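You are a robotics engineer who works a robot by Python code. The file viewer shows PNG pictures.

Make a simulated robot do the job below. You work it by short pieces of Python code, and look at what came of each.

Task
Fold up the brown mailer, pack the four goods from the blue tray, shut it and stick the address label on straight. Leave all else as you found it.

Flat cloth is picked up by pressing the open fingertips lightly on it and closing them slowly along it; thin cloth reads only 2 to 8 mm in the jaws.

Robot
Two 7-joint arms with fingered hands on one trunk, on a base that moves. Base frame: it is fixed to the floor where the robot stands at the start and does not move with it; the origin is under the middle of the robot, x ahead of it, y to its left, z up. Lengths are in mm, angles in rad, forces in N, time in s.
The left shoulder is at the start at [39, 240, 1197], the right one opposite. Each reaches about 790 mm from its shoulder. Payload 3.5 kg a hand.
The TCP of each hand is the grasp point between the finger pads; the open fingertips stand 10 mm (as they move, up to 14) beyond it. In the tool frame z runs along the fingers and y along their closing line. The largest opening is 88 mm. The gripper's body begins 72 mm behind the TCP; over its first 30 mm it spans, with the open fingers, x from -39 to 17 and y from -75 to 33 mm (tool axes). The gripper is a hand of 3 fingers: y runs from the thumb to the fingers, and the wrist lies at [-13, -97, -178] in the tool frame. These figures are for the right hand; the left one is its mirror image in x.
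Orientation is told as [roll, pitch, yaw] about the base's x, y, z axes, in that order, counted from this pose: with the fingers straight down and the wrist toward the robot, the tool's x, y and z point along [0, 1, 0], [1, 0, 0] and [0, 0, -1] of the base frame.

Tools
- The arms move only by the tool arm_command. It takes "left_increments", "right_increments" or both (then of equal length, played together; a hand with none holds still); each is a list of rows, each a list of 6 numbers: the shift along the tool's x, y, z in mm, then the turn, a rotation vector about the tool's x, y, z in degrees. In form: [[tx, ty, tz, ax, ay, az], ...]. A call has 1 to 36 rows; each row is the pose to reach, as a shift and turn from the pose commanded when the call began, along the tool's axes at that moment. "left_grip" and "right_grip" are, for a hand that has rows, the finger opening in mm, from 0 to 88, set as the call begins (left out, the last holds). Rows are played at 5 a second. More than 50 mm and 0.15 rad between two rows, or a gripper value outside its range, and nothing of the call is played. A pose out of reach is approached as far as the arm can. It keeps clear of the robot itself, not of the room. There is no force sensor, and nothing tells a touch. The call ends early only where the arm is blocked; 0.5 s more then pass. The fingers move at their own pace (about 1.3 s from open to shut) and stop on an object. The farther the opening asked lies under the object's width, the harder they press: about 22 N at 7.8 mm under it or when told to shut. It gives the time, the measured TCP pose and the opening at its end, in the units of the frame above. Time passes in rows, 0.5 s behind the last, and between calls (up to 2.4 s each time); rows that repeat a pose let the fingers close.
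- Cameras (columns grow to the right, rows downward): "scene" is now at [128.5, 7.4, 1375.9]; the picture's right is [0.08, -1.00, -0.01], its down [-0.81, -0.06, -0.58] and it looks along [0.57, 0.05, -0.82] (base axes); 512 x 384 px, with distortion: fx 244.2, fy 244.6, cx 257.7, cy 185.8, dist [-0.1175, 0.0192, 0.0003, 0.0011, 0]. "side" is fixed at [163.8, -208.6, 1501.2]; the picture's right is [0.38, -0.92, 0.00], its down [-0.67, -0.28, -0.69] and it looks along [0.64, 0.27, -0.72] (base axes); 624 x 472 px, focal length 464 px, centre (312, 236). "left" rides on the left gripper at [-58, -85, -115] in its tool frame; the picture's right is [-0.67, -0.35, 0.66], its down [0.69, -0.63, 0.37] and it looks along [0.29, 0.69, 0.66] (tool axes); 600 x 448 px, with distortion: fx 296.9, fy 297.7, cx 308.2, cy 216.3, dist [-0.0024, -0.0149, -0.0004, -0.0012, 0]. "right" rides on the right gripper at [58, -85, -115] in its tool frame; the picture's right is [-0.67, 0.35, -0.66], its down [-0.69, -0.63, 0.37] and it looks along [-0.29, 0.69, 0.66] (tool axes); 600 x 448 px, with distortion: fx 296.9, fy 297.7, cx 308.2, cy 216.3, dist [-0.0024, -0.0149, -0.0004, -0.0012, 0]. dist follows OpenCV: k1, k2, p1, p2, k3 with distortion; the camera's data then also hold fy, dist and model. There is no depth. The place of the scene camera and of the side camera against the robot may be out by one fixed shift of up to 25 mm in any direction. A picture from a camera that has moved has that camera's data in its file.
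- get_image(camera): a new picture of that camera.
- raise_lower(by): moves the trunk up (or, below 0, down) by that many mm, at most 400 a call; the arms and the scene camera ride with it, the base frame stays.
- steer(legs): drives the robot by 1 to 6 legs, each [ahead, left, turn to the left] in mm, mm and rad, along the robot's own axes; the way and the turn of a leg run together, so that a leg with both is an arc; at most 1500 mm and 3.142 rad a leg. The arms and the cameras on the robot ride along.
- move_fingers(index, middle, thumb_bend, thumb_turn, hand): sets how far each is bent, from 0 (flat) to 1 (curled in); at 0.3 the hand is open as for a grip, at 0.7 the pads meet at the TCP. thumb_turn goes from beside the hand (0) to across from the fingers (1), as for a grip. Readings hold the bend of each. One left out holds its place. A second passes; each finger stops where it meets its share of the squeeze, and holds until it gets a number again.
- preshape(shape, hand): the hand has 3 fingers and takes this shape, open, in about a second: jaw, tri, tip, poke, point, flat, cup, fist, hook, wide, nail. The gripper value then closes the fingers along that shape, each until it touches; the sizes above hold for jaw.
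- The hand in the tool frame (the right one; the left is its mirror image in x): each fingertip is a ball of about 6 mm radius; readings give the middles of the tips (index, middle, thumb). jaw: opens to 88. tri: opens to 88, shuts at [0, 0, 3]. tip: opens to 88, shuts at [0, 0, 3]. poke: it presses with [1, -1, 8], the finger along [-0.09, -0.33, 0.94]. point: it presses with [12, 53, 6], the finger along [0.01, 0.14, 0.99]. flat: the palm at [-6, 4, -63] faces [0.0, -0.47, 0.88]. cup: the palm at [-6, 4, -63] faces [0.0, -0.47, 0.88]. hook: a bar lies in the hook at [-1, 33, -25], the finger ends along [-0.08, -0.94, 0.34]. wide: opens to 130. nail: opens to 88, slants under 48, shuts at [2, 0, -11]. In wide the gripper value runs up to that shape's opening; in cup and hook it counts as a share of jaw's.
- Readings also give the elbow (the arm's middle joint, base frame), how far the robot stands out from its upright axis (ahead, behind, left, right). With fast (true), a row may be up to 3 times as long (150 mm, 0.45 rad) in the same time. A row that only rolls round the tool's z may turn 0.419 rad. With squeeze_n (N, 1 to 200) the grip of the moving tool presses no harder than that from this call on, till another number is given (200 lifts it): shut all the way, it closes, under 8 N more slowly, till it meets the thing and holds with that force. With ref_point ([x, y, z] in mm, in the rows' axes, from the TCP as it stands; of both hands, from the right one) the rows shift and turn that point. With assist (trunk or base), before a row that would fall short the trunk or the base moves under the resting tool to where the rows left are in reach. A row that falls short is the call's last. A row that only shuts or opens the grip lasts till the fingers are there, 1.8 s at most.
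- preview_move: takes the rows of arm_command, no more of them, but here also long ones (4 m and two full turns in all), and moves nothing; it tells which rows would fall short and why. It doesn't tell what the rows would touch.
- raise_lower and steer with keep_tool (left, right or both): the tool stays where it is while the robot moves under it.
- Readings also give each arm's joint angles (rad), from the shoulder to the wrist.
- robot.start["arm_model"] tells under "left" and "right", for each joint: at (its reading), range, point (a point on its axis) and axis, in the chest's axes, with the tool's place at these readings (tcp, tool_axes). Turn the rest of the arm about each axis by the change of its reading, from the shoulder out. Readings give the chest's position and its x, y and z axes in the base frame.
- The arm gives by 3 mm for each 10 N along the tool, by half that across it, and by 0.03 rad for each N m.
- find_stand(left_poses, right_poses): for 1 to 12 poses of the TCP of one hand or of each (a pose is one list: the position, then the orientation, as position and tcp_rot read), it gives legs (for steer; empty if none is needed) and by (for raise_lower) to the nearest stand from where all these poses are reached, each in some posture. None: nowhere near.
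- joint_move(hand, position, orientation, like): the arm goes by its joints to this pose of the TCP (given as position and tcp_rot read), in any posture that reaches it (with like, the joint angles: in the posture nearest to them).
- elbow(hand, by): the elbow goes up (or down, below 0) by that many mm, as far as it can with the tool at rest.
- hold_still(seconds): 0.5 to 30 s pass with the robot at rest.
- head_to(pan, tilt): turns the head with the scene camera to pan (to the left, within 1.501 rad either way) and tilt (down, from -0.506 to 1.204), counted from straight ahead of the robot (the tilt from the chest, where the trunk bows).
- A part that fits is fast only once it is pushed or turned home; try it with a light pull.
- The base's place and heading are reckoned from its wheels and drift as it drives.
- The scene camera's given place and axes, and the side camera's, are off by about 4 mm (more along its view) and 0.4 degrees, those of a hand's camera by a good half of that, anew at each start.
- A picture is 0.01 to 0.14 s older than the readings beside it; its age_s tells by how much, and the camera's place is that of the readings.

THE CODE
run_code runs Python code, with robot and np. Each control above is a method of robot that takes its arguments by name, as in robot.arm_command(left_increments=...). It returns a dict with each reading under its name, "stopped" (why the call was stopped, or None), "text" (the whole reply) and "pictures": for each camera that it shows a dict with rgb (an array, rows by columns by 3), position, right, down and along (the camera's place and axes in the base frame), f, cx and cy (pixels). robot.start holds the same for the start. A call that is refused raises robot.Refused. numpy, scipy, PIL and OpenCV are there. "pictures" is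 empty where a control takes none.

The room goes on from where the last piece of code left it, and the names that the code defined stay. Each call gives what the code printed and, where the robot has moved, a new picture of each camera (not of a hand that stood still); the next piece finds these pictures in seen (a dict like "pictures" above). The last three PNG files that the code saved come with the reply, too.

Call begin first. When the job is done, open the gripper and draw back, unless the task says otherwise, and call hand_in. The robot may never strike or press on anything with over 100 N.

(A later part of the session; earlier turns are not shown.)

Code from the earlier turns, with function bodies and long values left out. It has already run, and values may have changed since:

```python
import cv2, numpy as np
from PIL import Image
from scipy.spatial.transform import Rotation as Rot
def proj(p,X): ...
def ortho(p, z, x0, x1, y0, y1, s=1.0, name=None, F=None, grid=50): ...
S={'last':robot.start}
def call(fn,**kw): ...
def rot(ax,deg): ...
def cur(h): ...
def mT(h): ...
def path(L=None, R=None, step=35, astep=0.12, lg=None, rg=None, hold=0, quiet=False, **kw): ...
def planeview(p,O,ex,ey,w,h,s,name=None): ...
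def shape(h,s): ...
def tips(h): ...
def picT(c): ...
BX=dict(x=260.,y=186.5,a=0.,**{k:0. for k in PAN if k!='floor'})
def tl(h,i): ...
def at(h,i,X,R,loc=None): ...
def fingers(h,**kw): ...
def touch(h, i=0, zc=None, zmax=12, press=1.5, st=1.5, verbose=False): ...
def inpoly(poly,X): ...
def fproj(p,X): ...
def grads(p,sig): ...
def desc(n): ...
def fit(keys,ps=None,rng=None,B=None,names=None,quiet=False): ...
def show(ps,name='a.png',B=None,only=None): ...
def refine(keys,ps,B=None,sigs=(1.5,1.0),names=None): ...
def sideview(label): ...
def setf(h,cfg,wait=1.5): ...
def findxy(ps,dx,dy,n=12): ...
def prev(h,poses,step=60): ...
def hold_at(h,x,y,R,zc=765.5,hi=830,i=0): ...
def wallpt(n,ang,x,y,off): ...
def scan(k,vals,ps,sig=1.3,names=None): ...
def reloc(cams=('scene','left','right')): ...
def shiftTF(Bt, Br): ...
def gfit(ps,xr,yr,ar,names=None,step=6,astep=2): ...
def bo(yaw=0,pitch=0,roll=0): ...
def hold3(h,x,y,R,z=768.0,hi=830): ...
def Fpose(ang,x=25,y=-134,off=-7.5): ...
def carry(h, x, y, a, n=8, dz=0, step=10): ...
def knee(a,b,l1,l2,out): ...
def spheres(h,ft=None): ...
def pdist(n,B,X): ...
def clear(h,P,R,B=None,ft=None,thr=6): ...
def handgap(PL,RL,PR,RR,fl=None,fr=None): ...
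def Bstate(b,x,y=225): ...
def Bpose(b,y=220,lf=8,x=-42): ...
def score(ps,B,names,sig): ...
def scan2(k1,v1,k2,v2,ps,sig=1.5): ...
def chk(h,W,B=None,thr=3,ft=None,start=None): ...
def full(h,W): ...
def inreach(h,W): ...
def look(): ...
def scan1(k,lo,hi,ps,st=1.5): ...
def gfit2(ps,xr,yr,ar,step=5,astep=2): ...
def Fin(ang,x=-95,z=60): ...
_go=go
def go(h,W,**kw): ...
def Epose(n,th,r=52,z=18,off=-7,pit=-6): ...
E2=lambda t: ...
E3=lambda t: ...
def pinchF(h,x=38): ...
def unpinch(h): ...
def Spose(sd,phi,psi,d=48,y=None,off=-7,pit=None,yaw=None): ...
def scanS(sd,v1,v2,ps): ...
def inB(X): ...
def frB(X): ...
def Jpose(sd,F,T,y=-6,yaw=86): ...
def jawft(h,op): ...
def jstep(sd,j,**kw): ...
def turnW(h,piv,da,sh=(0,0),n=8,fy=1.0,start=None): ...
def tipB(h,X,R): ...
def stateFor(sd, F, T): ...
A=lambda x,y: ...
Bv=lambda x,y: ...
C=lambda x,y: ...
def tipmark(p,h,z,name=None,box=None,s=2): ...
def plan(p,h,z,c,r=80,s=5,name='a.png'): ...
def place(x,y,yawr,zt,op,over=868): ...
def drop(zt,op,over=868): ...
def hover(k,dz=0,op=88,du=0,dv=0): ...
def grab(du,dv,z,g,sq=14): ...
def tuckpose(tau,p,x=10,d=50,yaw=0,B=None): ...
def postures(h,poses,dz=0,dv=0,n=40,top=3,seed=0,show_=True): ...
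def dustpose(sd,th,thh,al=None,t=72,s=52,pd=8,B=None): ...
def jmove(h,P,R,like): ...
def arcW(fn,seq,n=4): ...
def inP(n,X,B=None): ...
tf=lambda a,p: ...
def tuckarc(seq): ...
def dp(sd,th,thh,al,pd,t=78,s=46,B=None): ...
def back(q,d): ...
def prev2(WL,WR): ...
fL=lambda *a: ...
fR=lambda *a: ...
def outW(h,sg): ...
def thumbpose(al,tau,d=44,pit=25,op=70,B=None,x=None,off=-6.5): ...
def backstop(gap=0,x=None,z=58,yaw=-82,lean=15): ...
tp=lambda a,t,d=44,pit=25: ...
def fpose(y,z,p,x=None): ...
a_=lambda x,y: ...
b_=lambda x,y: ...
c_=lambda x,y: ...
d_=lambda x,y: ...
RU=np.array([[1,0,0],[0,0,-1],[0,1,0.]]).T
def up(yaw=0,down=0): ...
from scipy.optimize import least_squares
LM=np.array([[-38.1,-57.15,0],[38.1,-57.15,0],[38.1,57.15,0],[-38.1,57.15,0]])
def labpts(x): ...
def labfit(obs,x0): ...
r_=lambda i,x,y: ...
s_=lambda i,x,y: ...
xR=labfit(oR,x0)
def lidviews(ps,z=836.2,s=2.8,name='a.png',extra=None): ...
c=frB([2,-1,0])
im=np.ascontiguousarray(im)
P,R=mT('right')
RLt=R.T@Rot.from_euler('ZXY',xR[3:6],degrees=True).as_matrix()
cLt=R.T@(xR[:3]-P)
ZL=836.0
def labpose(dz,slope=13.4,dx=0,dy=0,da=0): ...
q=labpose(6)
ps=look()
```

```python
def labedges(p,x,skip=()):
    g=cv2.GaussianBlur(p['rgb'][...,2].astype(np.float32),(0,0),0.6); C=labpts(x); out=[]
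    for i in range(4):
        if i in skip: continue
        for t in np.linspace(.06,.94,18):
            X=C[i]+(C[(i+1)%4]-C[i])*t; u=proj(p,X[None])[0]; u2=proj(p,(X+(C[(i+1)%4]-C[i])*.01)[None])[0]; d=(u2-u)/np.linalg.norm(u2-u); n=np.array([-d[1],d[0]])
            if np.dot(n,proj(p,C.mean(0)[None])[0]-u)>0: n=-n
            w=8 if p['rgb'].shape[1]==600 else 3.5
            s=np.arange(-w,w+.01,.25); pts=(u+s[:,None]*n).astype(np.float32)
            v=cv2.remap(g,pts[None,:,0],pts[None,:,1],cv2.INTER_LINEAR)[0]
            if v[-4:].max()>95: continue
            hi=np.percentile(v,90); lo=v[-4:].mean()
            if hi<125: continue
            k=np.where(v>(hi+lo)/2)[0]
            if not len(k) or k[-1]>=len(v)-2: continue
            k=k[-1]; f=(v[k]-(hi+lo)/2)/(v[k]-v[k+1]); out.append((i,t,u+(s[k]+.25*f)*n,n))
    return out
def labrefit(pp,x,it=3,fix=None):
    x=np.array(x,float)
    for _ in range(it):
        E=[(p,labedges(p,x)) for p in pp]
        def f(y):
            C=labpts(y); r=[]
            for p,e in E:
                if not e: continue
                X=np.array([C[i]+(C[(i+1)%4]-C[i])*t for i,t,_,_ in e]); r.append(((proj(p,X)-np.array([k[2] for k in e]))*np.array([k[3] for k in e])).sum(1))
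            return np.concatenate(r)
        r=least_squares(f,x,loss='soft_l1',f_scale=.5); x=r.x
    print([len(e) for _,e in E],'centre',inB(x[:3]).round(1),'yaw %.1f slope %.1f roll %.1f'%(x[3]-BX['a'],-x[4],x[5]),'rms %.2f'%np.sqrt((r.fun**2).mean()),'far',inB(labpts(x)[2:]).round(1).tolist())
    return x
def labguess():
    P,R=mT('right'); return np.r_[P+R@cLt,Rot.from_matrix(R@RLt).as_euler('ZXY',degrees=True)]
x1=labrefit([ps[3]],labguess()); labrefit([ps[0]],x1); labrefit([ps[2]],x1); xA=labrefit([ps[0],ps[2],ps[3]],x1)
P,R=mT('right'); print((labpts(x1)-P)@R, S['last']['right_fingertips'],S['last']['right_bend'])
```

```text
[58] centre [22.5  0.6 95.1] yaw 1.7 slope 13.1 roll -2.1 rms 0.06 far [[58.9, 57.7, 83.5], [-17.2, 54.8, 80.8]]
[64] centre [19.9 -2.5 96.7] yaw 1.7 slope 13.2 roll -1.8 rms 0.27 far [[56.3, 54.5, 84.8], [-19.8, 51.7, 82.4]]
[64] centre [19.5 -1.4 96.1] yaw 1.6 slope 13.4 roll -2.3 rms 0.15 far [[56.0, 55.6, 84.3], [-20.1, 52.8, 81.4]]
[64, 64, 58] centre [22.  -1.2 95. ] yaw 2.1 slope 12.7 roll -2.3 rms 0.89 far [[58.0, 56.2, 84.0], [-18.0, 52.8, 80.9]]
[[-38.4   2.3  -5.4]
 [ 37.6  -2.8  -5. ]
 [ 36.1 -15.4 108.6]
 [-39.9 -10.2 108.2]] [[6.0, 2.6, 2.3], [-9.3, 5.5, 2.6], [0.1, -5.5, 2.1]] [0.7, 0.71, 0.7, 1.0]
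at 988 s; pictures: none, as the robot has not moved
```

```python
def inhand(x):
    global RLt,cLt
    P,R=mT('right'); RLt=R.T@Rot.from_euler('ZXY',x[3:6],degrees=True).as_matrix(); cLt=R.T@(x[:3]-P)
    return Rot.from_matrix(RU@RLt).as_euler('ZXY',degrees=True).round(2)
print(inhand(x1))
path(R=[labpose(3,dy=1.5)],step=3,astep=0.03,hold=3)
ps=look(); x1=labrefit([ps[3]],labguess()); labrefit([ps[0]],x1); labrefit([ps[2]],x1); xA=labrefit([ps[0],ps[2],ps[3]],x1); print(inhand(x1))
lidviews(ps,z=836)
```

```text
[ 0.8  6.3 -3.9]
R tcp [182.6  97.3 863.3] err [ 0.2 -0.2 -0.2] aerr 0.3 grip 0.0 tips [[188.4, 98.9, 859.7], [173.0, 97.3, 857.8], [182.8, 101.1, 867.8]]
[58] centre [19.7 -0.9 89.4] yaw 0.3 slope 13.5 roll 0.1 rms 0.10 far [[57.6, 54.8, 76.0], [-18.6, 54.5, 76.1]]
[65] centre [18.  -2.5 92.7] yaw 0.1 slope 13.4 roll 0.2 rms 0.26 far [[56.0, 53.1, 79.3], [-20.1, 53.0, 79.6]]
[64] centre [19.  -1.1 91.1] yaw 0.9 slope 13.3 roll -0.2 rms 0.21 far [[56.2, 55.2, 78.1], [-19.9, 54.0, 77.8]]
[64, 63, 57] centre [20.  -1.5 90.3] yaw 0.2 slope 13.5 roll -0.4 rms 0.46 far [[57.9, 54.3, 77.1], [-18.3, 53.9, 76.7]]
[ 0.8  6.2 -3.6]
at 989 s; pictures: scene, right, side, a.png
```

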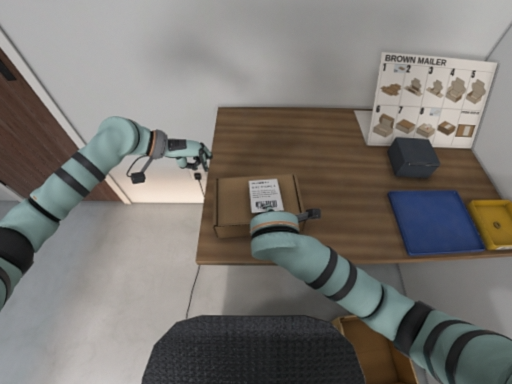

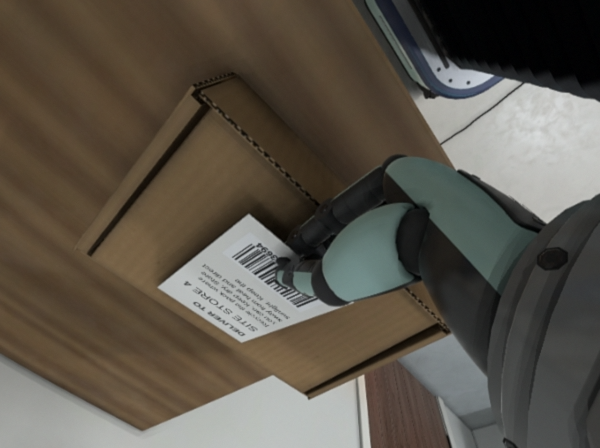

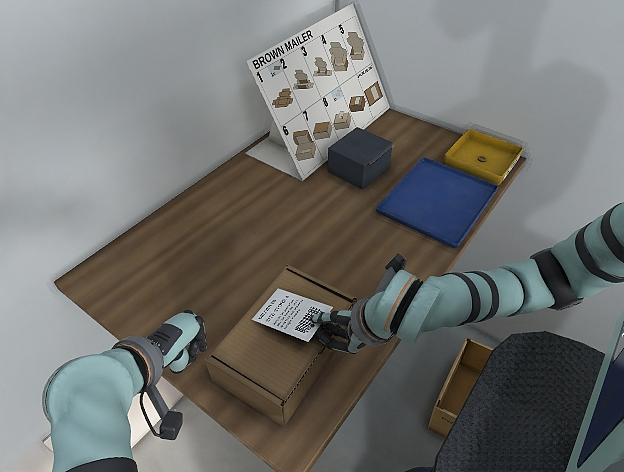

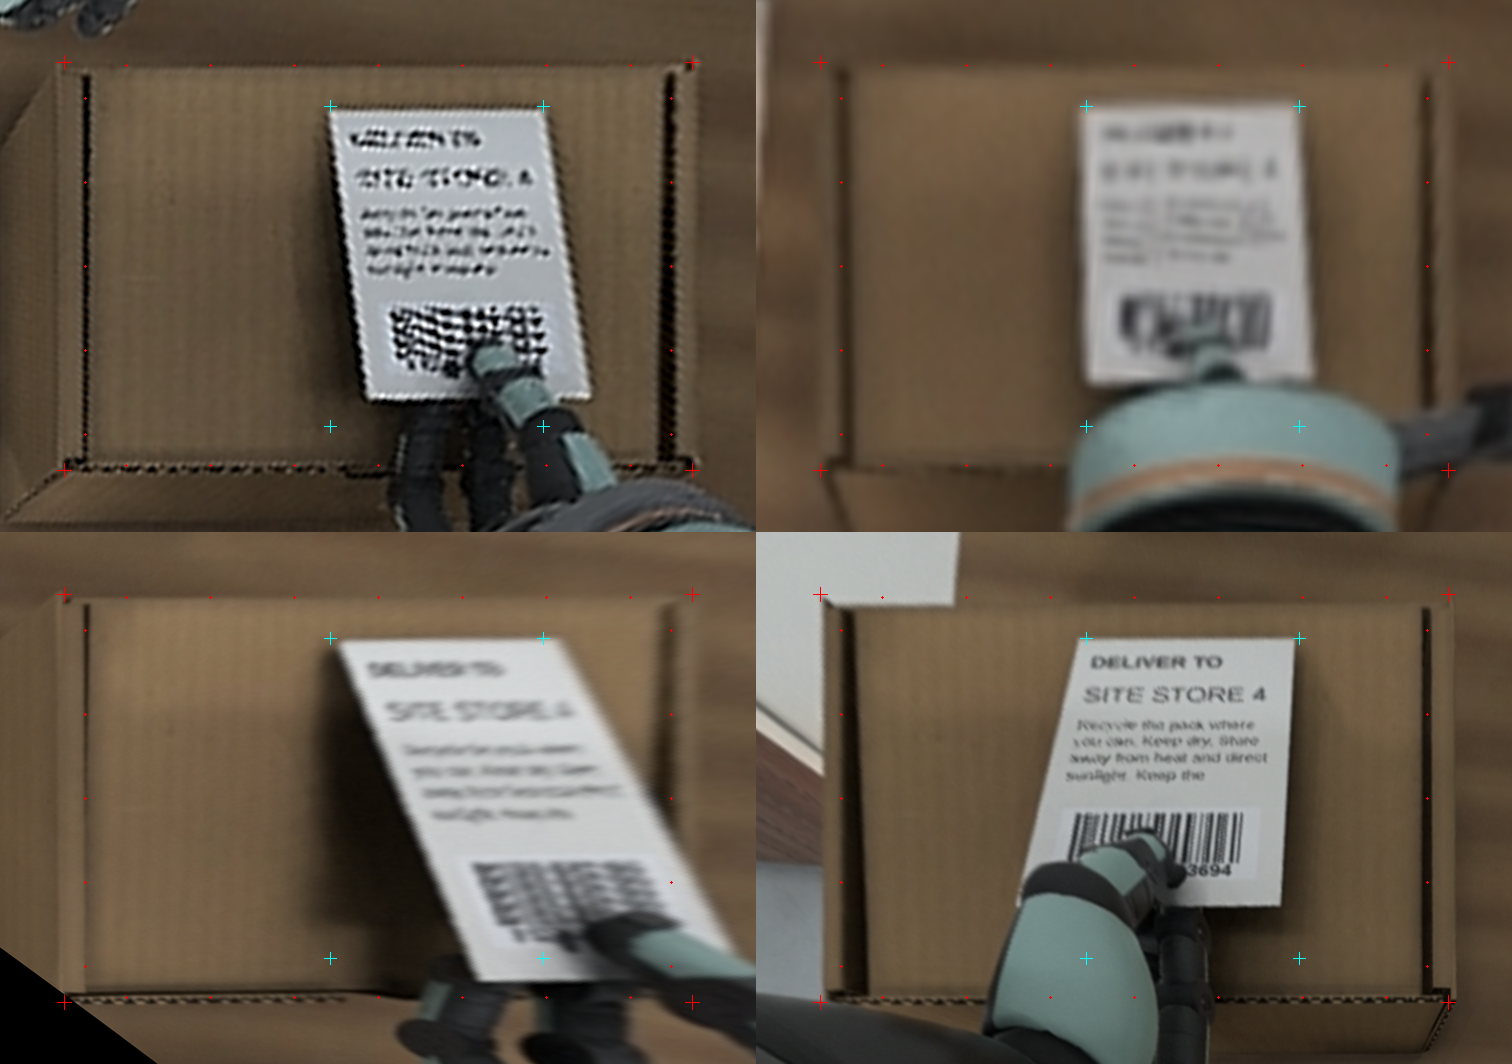

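```python
import inspect
print(cur('right'),cur('left'))
```

```text
(array([182.4,  97.5, 863.5]), array([[ 1. , -0. , -0.1],
       [ 0.1, -0.3,  0.9],
       [-0.1, -0.9, -0.3]])) (array([ 30., 190., 900.]), array([[-0.3,  0.9,  0.3],
       [ 1. ,  0.2,  0.1],
       [ 0. ,  0.3, -0.9]]))
at 989 s; pictures: none, as the robot has not moved
```

```python
ps=look()
x1=labrefit(ps,labguess())
lidviews(ps)
print(inB(tips('right')).round(1))
print(labpose(3,dy=1.5)[0],cur('right')[0],mT('right')[0])
for n,p in zip(('side','scene','left','right'),ps): pass
Image.fromarray(np.vstack([np.hstack([cv2.resize(ps[0]['rgb'],(624,472)),cv2.resize(ps[1]['rgb'],(624,472))]),np.hstack([cv2.resize(ps[2]['rgb'],(624,472)),cv2.resize(ps[3]['rgb'],(624,472))])])).save('b.png')
```

```text
[64, 56, 63, 57] centre [20.  -1.4 90.3] yaw 0.3 slope 13.5 roll -0.4 rms 0.43 far [[57.9, 54.4, 77.2], [-18.3, 53.9, 76.7]]
[[ 27.4 -47.3  98. ]
 [ 12.  -47.7  96.1]
 [ 22.1 -44.6 106.1]]
[183.4 100.7 864.4] [182.4  97.5 863.5] [182.6  97.3 863.3]
at 989 s; pictures: a.png, b.png
```

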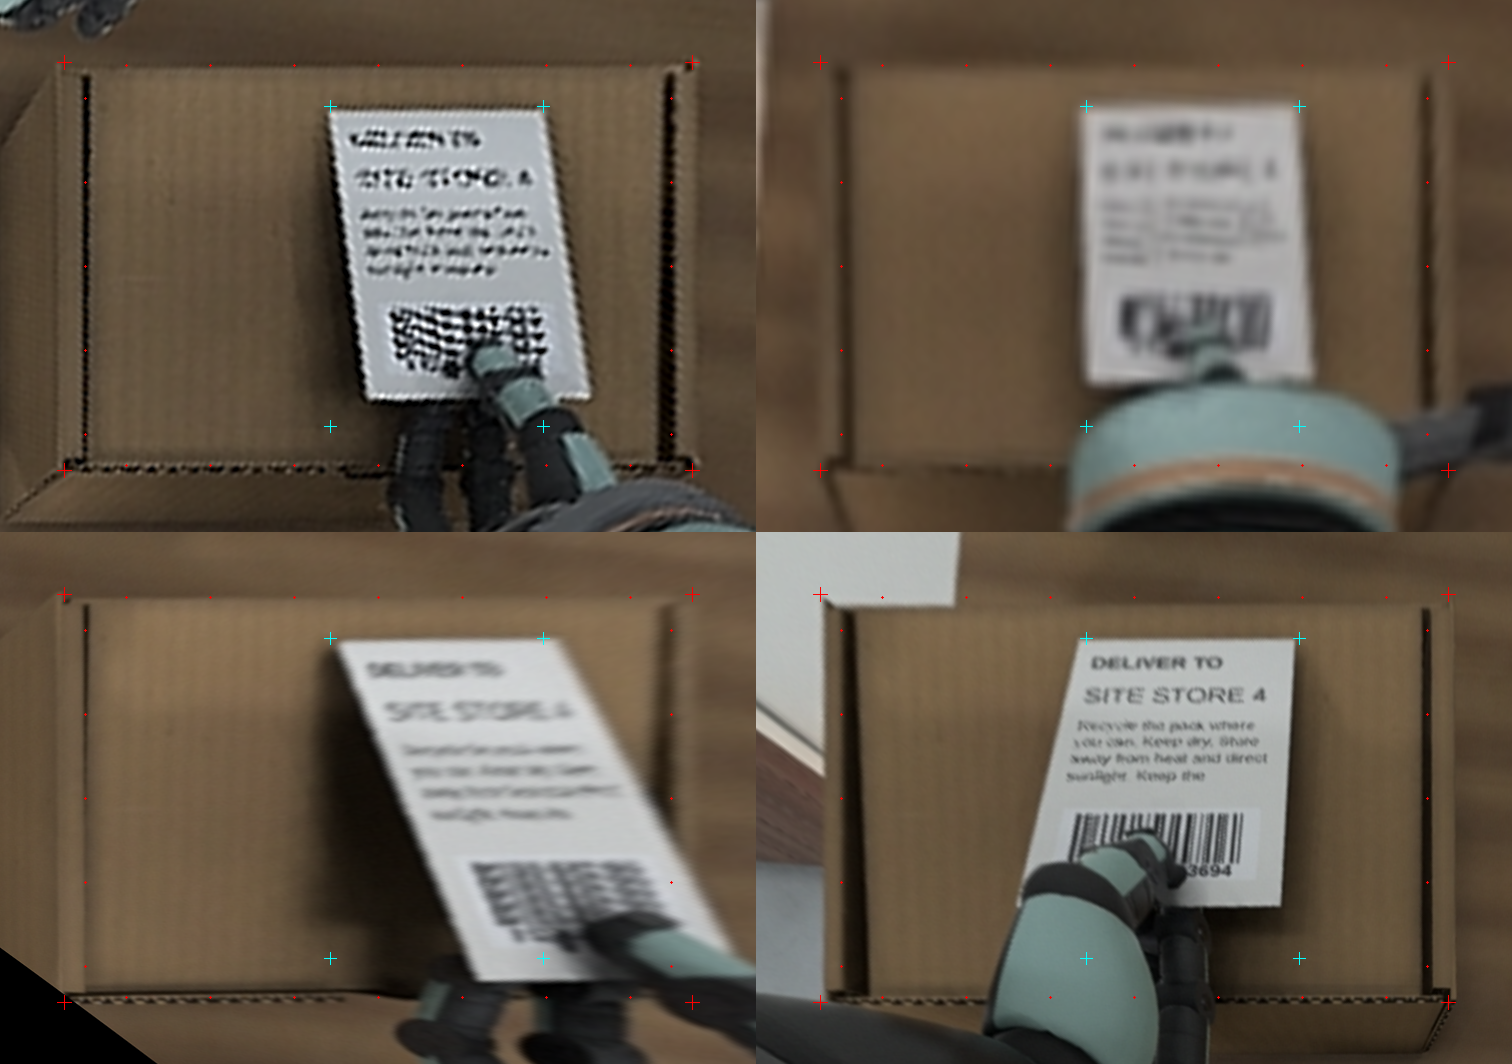

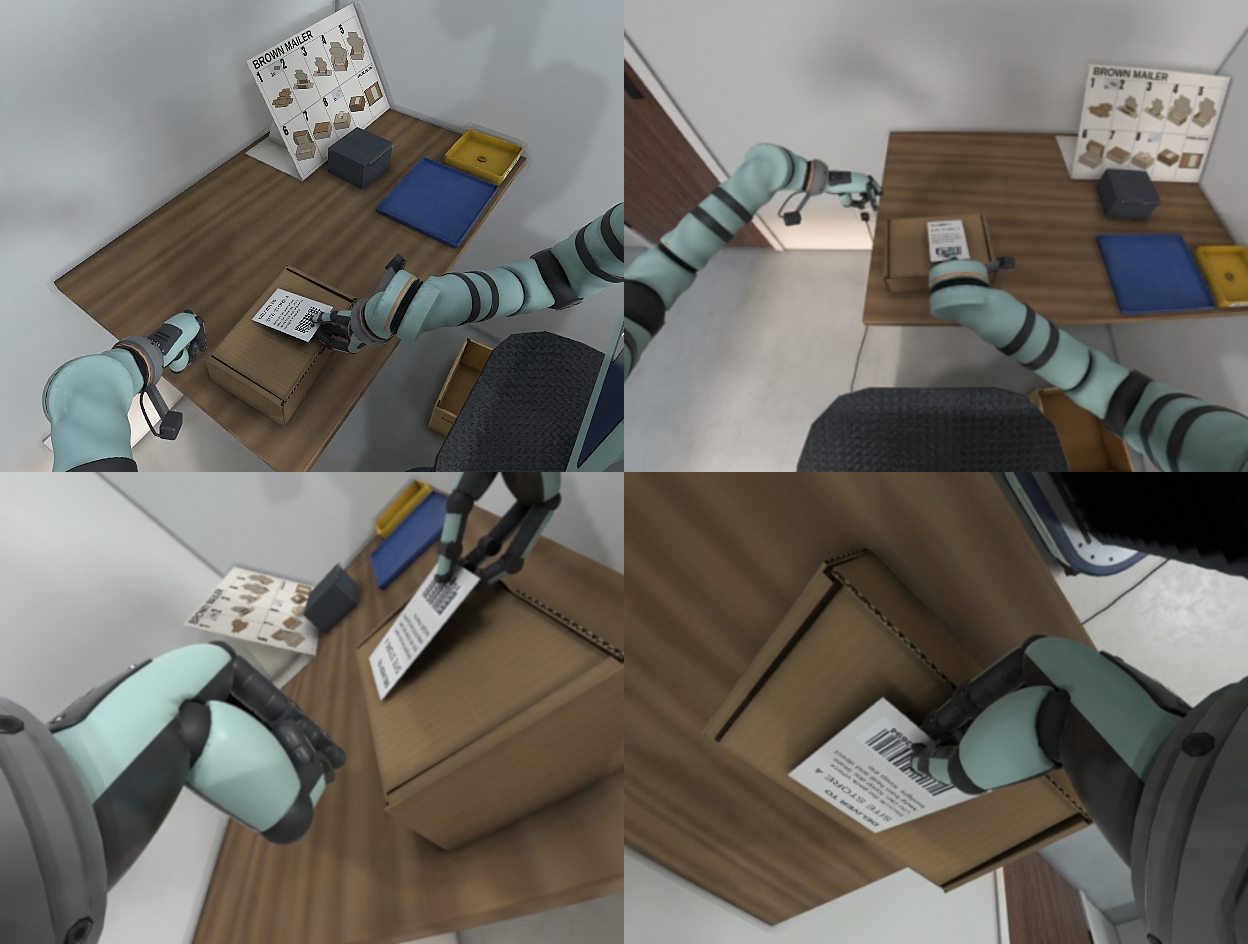

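```python
inhand(x1)
P,R=labpose(2.5,dy=0.0); print(P)
path(R=[(P,R)],hold=1)
P,R=labpose(0.5,dy=0.0); path(R=[(P,R)],hold=2)
ps=look()
x1=labrefit(ps,labguess())
lidviews(ps)
print(inB(tips('right')).round(1))
print(cur('right')[0],mT('right')[0])
```

```text
[183.2  99.7 863. ]
R tcp [182.3  99.9 862.9] err [-0.9  0.1 -0.1] aerr 0.2 grip 0.0 tips [[186.7, 102.0, 858.2], [172.6, 100.0, 857.5], [182.5, 103.7, 867.4]]
R tcp [181.9  99.8 859.9] err [-1.3  0.  -1.1] aerr 0.2 grip 0.0 tips [[186.3, 101.9, 855.2], [172.2, 99.9, 854.5], [182.1, 103.6, 864.4]]
[64, 56, 61, 58] centre [21.7  1.8 88.3] yaw -0.8 slope 13.0 roll 0.8 rms 0.35 far [[60.6, 56.8, 74.9], [-15.6, 58.1, 76.0]]
[[ 25.7 -44.1  93.5]
 [ 11.5 -45.   92.8]
 [ 21.6 -42.1 102.7]]
[183.2  99.7 861. ] [181.9  99.8 859.9]
at 990 s; pictures: scene, side, a.png
```

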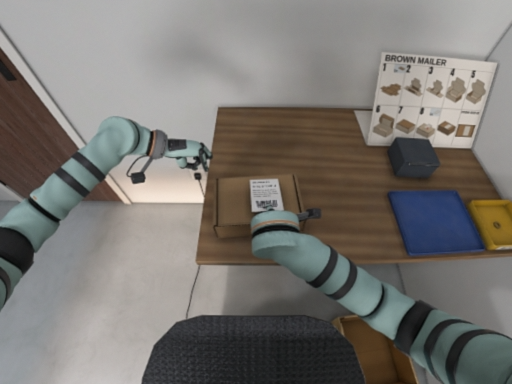

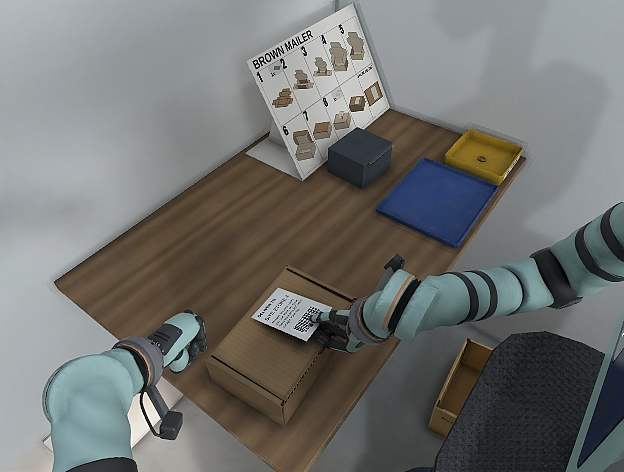

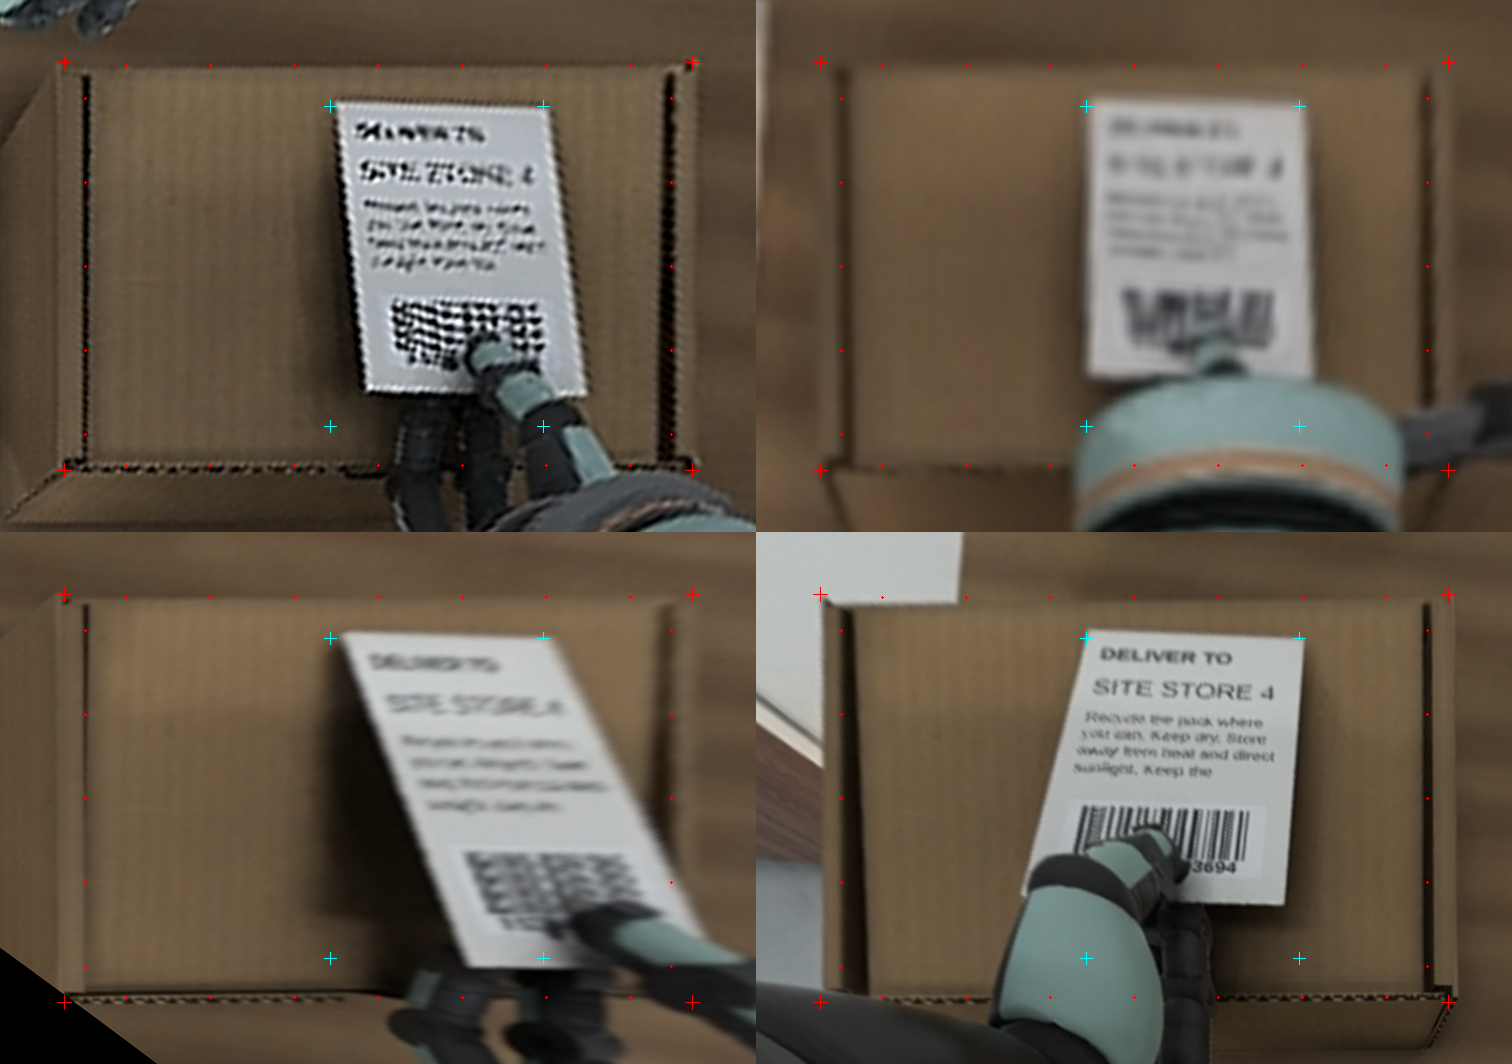

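```python
def labcorr(x,dz,slope=13.2,dx=0,dy=0):
    Rm=Rot.from_euler('ZXY',x[3:6],degrees=True).as_matrix(); cm=x[:3]
    RL=rot('z',BX['a'])@rot('x',-slope); far=frB([21+dx,56.6+dy,0]); far[2]=ZL+dz
    c=far-RL@[0,57.15,0]; D=RL@Rm.T; P,R=cur('right')
    return (c+D@(P-cm),D@R)
P,R=labcorr(x1,0.9); print(P,cur('right')[0])
path(R=[(P,R)],hold=2)
ps=look()
x1=labrefit(ps,x1)
lidviews(ps)
print(inB(tips('right')).round(1))
```

```text
[183.2  99.  861.1] [183.2  99.7 861. ]
R tcp [183.7  98.3 861. ] err [ 0.6 -0.7 -0.1] aerr 0.3 grip 0.0 tips [[188.2, 100.5, 856.4], [174.1, 98.2, 855.4], [183.8, 102.1, 865.4]]
[65, 56, 64, 57] centre [20.8  0.6 88.3] yaw -0.0 slope 13.1 roll -0.4 rms 0.38 far [[58.9, 56.4, 75.6], [-17.3, 56.3, 75.1]]
[[ 27.4 -45.7  94.7]
 [ 13.2 -46.8  93.7]
 [ 23.2 -43.7 103.7]]
at 991 s; pictures: scene, right, side, a.png
```

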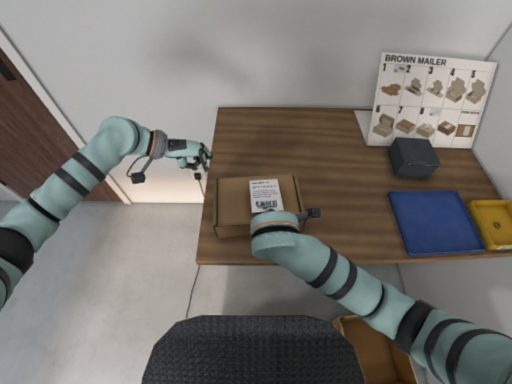

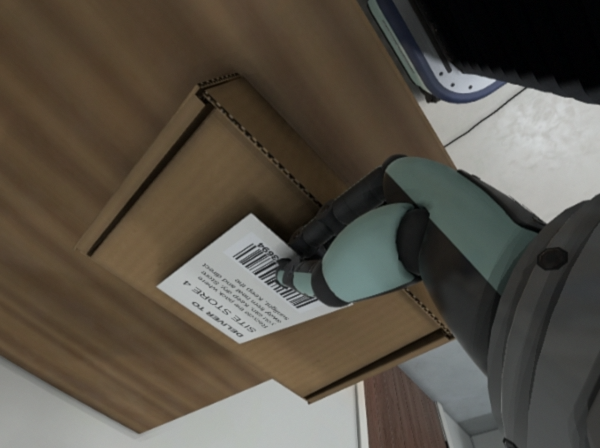

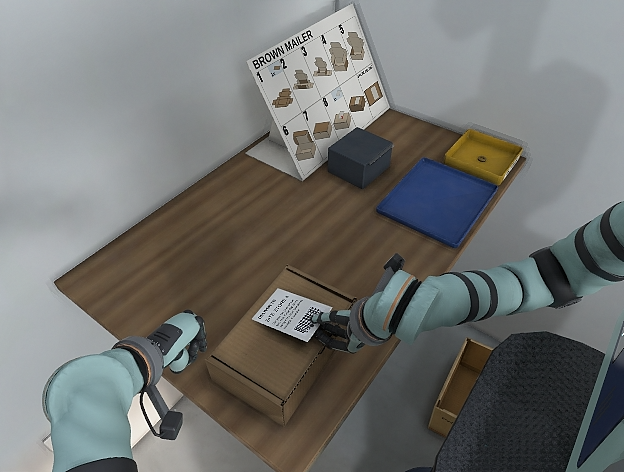

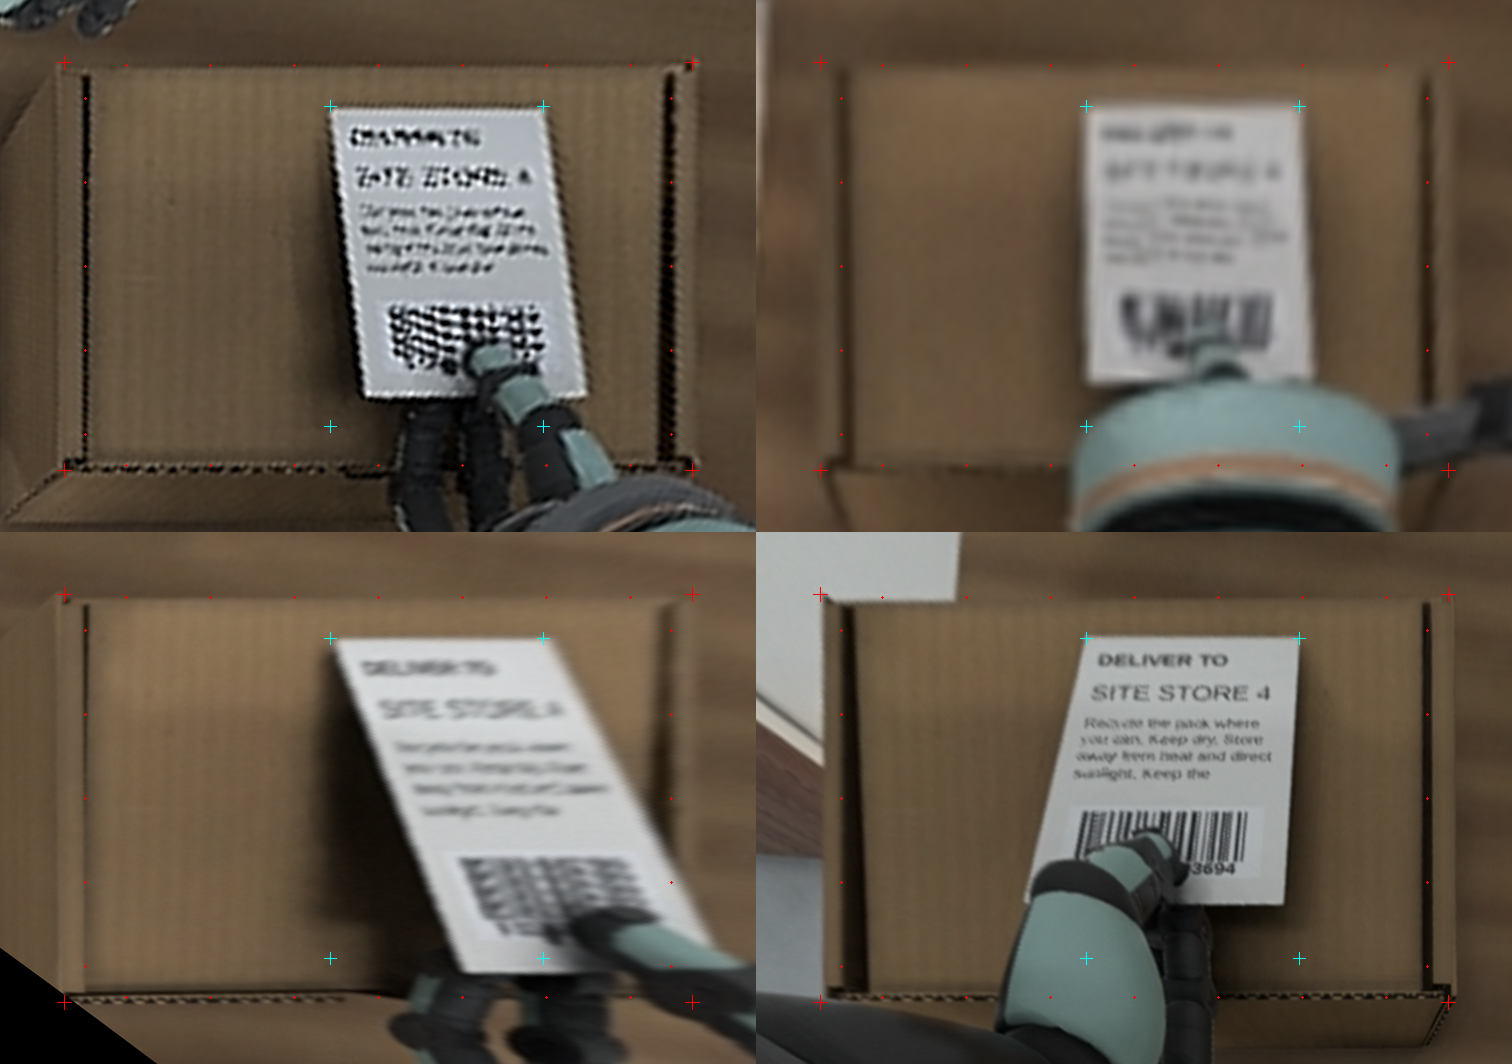

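```python
PR,RR=cur('right')
print(S['last']['left_fingertips'])
TL=np.array(S['last']['left_fingertips'][0]); print(TL)
for yaw in (-70,-85,-100,-115):
  for pit in (10,19,30):
    RL_=bo(yaw,pit,0)
    X=frB([21,51,74.3+1.5+6]); P=X-RL_@TL
    print(yaw,pit,handgap(P,RL_,PR,RR),inreach('left',P,RL_) if True else None)
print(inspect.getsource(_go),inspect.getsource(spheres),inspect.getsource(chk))
```

```text
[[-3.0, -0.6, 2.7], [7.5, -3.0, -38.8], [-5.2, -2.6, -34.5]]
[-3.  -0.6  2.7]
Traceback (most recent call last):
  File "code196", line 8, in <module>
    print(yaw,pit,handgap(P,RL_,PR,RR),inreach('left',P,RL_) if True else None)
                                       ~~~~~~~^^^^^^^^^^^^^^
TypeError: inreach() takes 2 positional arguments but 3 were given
at 991 s; pictures: none, as the robot has not moved
```

```python
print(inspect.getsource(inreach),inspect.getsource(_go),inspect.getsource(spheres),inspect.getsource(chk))
for yaw in (-70,-85,-100,-115):
  for pit in (10,19,30):
    RL_=bo(yaw,pit,0)
    X=frB([21,51,74.3+1.5+6]); P=X-RL_@TL
    print(yaw,pit,handgap(P,RL_,PR,RR),inreach('left',[(P+[0,0,60],RL_),(P,RL_)]))
```

```text
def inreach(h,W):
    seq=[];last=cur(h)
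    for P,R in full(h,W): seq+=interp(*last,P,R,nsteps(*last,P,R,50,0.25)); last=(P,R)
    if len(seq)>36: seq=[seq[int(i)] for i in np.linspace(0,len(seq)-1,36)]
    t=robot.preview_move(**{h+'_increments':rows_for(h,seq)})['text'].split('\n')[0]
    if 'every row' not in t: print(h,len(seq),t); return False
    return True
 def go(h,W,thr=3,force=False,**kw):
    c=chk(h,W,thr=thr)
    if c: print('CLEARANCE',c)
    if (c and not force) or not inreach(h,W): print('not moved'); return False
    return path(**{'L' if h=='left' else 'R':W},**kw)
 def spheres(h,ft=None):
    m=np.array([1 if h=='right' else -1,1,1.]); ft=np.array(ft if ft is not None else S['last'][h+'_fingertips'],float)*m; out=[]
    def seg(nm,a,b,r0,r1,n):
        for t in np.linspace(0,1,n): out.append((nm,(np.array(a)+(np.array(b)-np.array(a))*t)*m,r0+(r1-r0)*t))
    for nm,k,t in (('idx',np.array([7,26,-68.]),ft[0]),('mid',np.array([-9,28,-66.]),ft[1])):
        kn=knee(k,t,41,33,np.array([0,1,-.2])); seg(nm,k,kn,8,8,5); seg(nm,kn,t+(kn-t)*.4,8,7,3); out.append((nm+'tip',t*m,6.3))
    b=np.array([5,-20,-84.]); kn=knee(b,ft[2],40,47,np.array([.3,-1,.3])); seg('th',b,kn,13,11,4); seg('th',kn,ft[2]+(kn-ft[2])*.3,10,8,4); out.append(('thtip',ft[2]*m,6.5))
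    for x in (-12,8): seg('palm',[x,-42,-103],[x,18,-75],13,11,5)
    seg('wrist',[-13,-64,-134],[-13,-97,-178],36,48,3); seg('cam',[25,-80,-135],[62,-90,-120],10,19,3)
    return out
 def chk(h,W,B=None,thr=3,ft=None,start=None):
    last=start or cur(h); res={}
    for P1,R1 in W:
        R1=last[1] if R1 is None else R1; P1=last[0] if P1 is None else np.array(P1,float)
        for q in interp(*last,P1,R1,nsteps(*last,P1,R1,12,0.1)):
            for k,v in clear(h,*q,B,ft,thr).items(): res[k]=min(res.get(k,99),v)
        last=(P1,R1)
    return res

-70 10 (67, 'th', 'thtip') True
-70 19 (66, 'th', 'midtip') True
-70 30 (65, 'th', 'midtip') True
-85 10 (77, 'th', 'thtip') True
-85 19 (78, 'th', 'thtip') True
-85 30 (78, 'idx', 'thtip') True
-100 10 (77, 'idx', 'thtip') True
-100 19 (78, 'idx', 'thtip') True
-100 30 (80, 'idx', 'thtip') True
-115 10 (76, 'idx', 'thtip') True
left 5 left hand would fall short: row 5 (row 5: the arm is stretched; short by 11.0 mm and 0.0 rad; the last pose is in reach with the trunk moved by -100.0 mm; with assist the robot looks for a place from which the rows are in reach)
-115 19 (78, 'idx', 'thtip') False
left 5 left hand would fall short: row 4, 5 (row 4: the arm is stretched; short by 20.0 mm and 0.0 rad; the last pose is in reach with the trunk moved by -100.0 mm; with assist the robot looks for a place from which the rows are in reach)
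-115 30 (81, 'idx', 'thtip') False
at 991 s; pictures: scene, side
```

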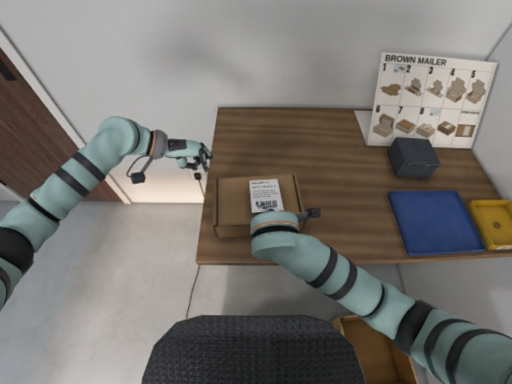

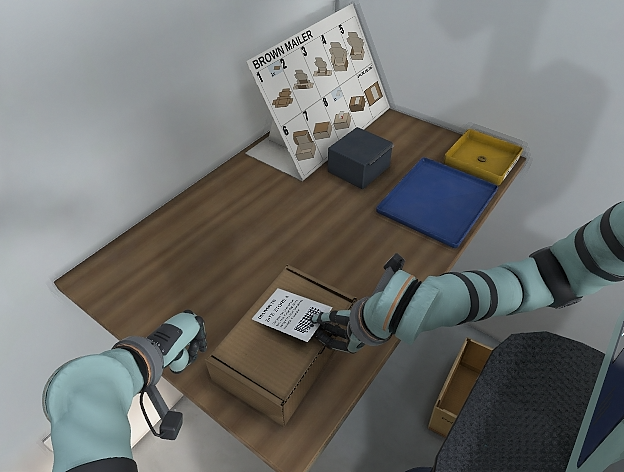

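```python
TL=np.array([-2,-0.5,2.4]); RP=bo(-80,19,0)
def pk(x,y,h,R=None):
    R=RP if R is None else R
    return (frB([x,y,74.3+6+h])-R@TL,R)
go('left',[pk(21,51,55),pk(21,51,10)],step=25,hold=1)
ps=look()
x1=labrefit(ps,x1)
lidviews(ps)
print(inB(tips('left')).round(1))
```

```text
L tcp [171.5 199.1 855. ] err [-1.5  0.9  0.6] aerr 0.3 grip 0.0 tips [[172.5, 196.3, 852.3], [154.5, 202.6, 890.7], [159.5, 190.7, 886.8]]
[58, 46, 64, 58] centre [21.4 -1.1 88.9] yaw 0.2 slope 13.2 roll -1.1 rms 0.70 far [[59.3, 54.9, 76.6], [-16.9, 54.2, 75.2]]
[[ 19.7  51.1  90.6]
 [  2.3  58.8 129. ]
 [  6.3  46.6 125.1]]
at 994 s; pictures: scene, left, side, a.png
```

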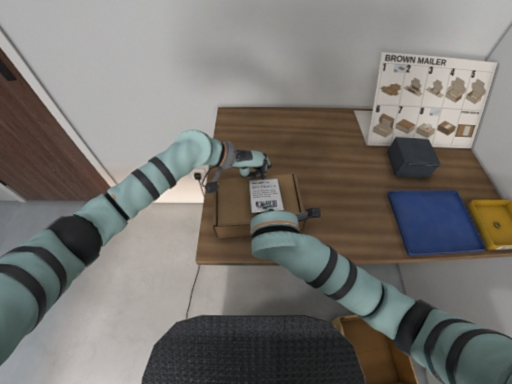

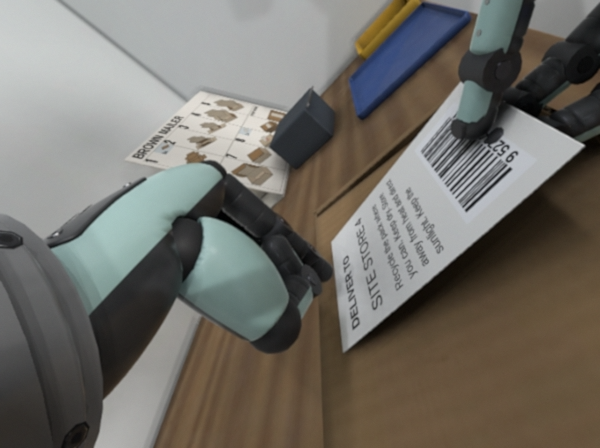

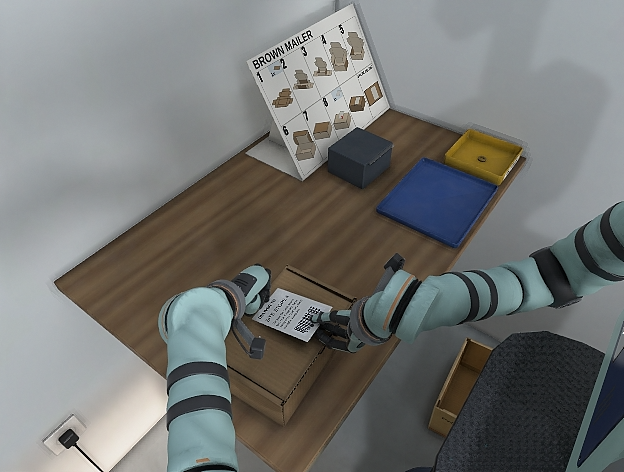

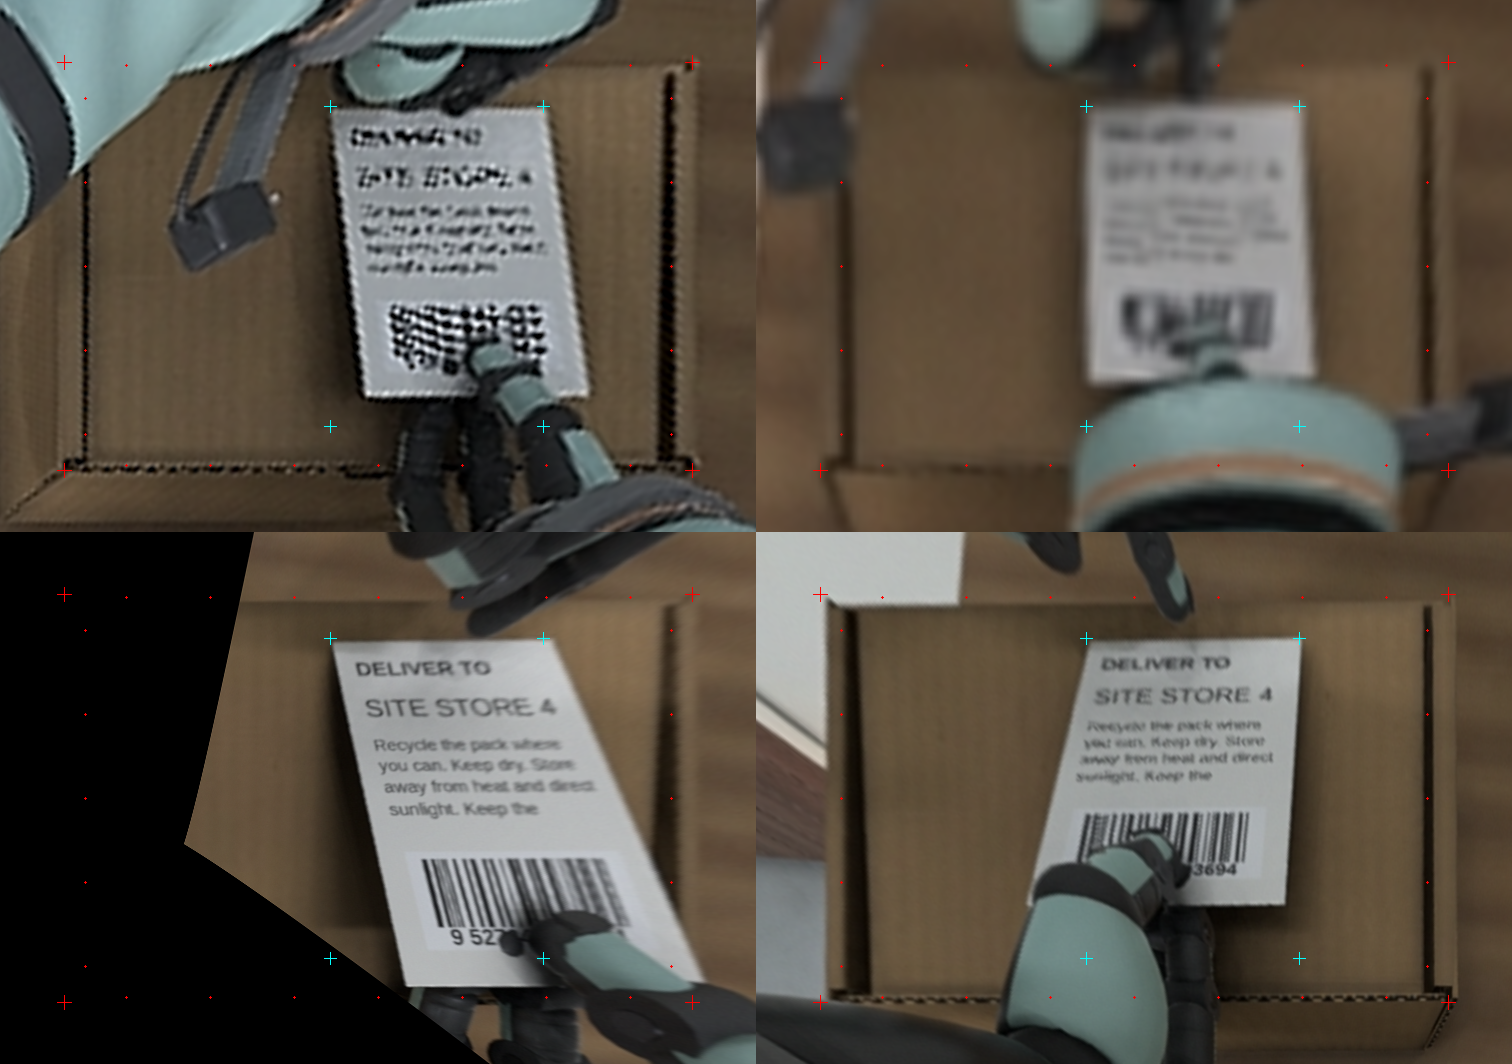

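```python
P,R=mT('left'); tp=P+R@TL
ims=[]
for p in ps:
    uv=proj(p,np.array([tp]))[0]; d=np.linalg.norm(tp-p['P']) if 'P' in p else None
    im=p['rgb']; k=6; u0,v0=int(uv[0])-45,int(uv[1])-45
    pad=cv2.copyMakeBorder(im,60,60,60,60,cv2.BORDER_CONSTANT)
    c=cv2.resize(pad[v0+60:v0+150,u0+60:u0+150],None,fx=k,fy=k,interpolation=cv2.INTER_CUBIC)
    f=lambda q:(int((q[0]-u0+.5)*k),int((q[1]-v0+.5)*k))
    rng=np.random.default_rng(0); D=rng.normal(size=(400,3)); D/=np.linalg.norm(D,axis=1)[:,None]
    H=cv2.convexHull(np.array([f(q) for q in proj(p,tp+6*D)])); cv2.polylines(c,[H],True,(255,0,0),1)
    cv2.drawMarker(c,f(proj(p,np.array([[tp[0],tp[1],837.5]]))[0]),(0,255,0),cv2.MARKER_CROSS,14,1)
    ims.append(c)
Image.fromarray(np.vstack([np.hstack(ims[:2]),np.hstack(ims[2:])])).save('a.png')
```

```text
at 994 s; pictures: a.png
```

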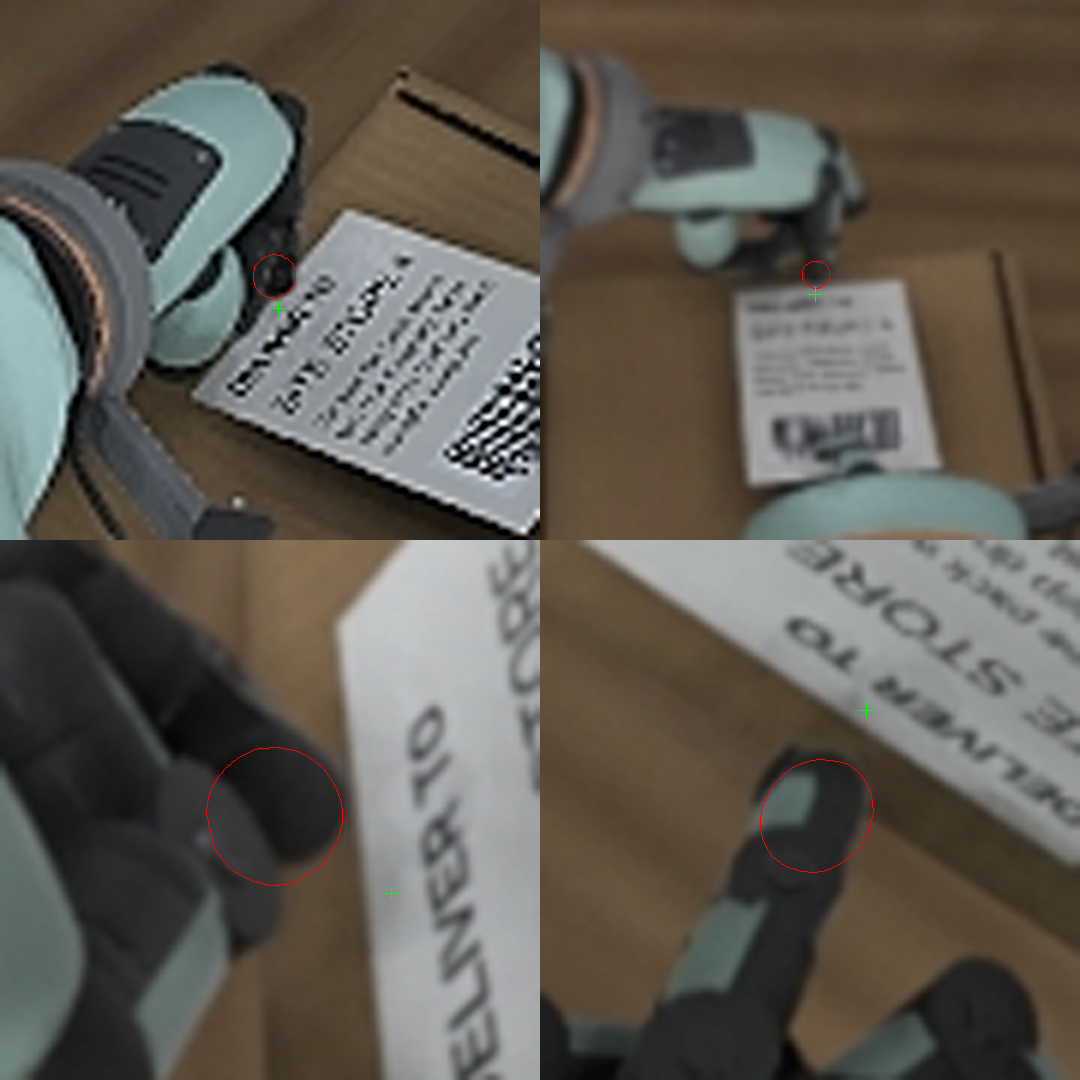

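```python
path(L=[pk(22,48.5,6)],step=5,quiet=True)
path(L=[pk(22,48.5,1.0)],step=1.5,hold=2)
print(inB(tips('left')).round(1)[0])
ps=look()
x1=labrefit(ps,x1)
lidviews(ps)
```

```text
L tcp [173.4 195.3 847.1] err [-0.7 -0.5  1.7] aerr 0.2 grip 0.0 tips [[174.5, 192.5, 844.4], [156.6, 198.7, 882.8], [161.5, 186.9, 878.9]]
[21.4 47.1 82.7]
[49, 40, 59, 45] centre [21.2 -0.3 87.9] yaw -0.1 slope 13.4 roll -1.0 rms 0.68 far [[59.4, 55.4, 75.3], [-16.8, 55.2, 74.0]]
at 996 s; pictures: scene, left, side, a.png
```

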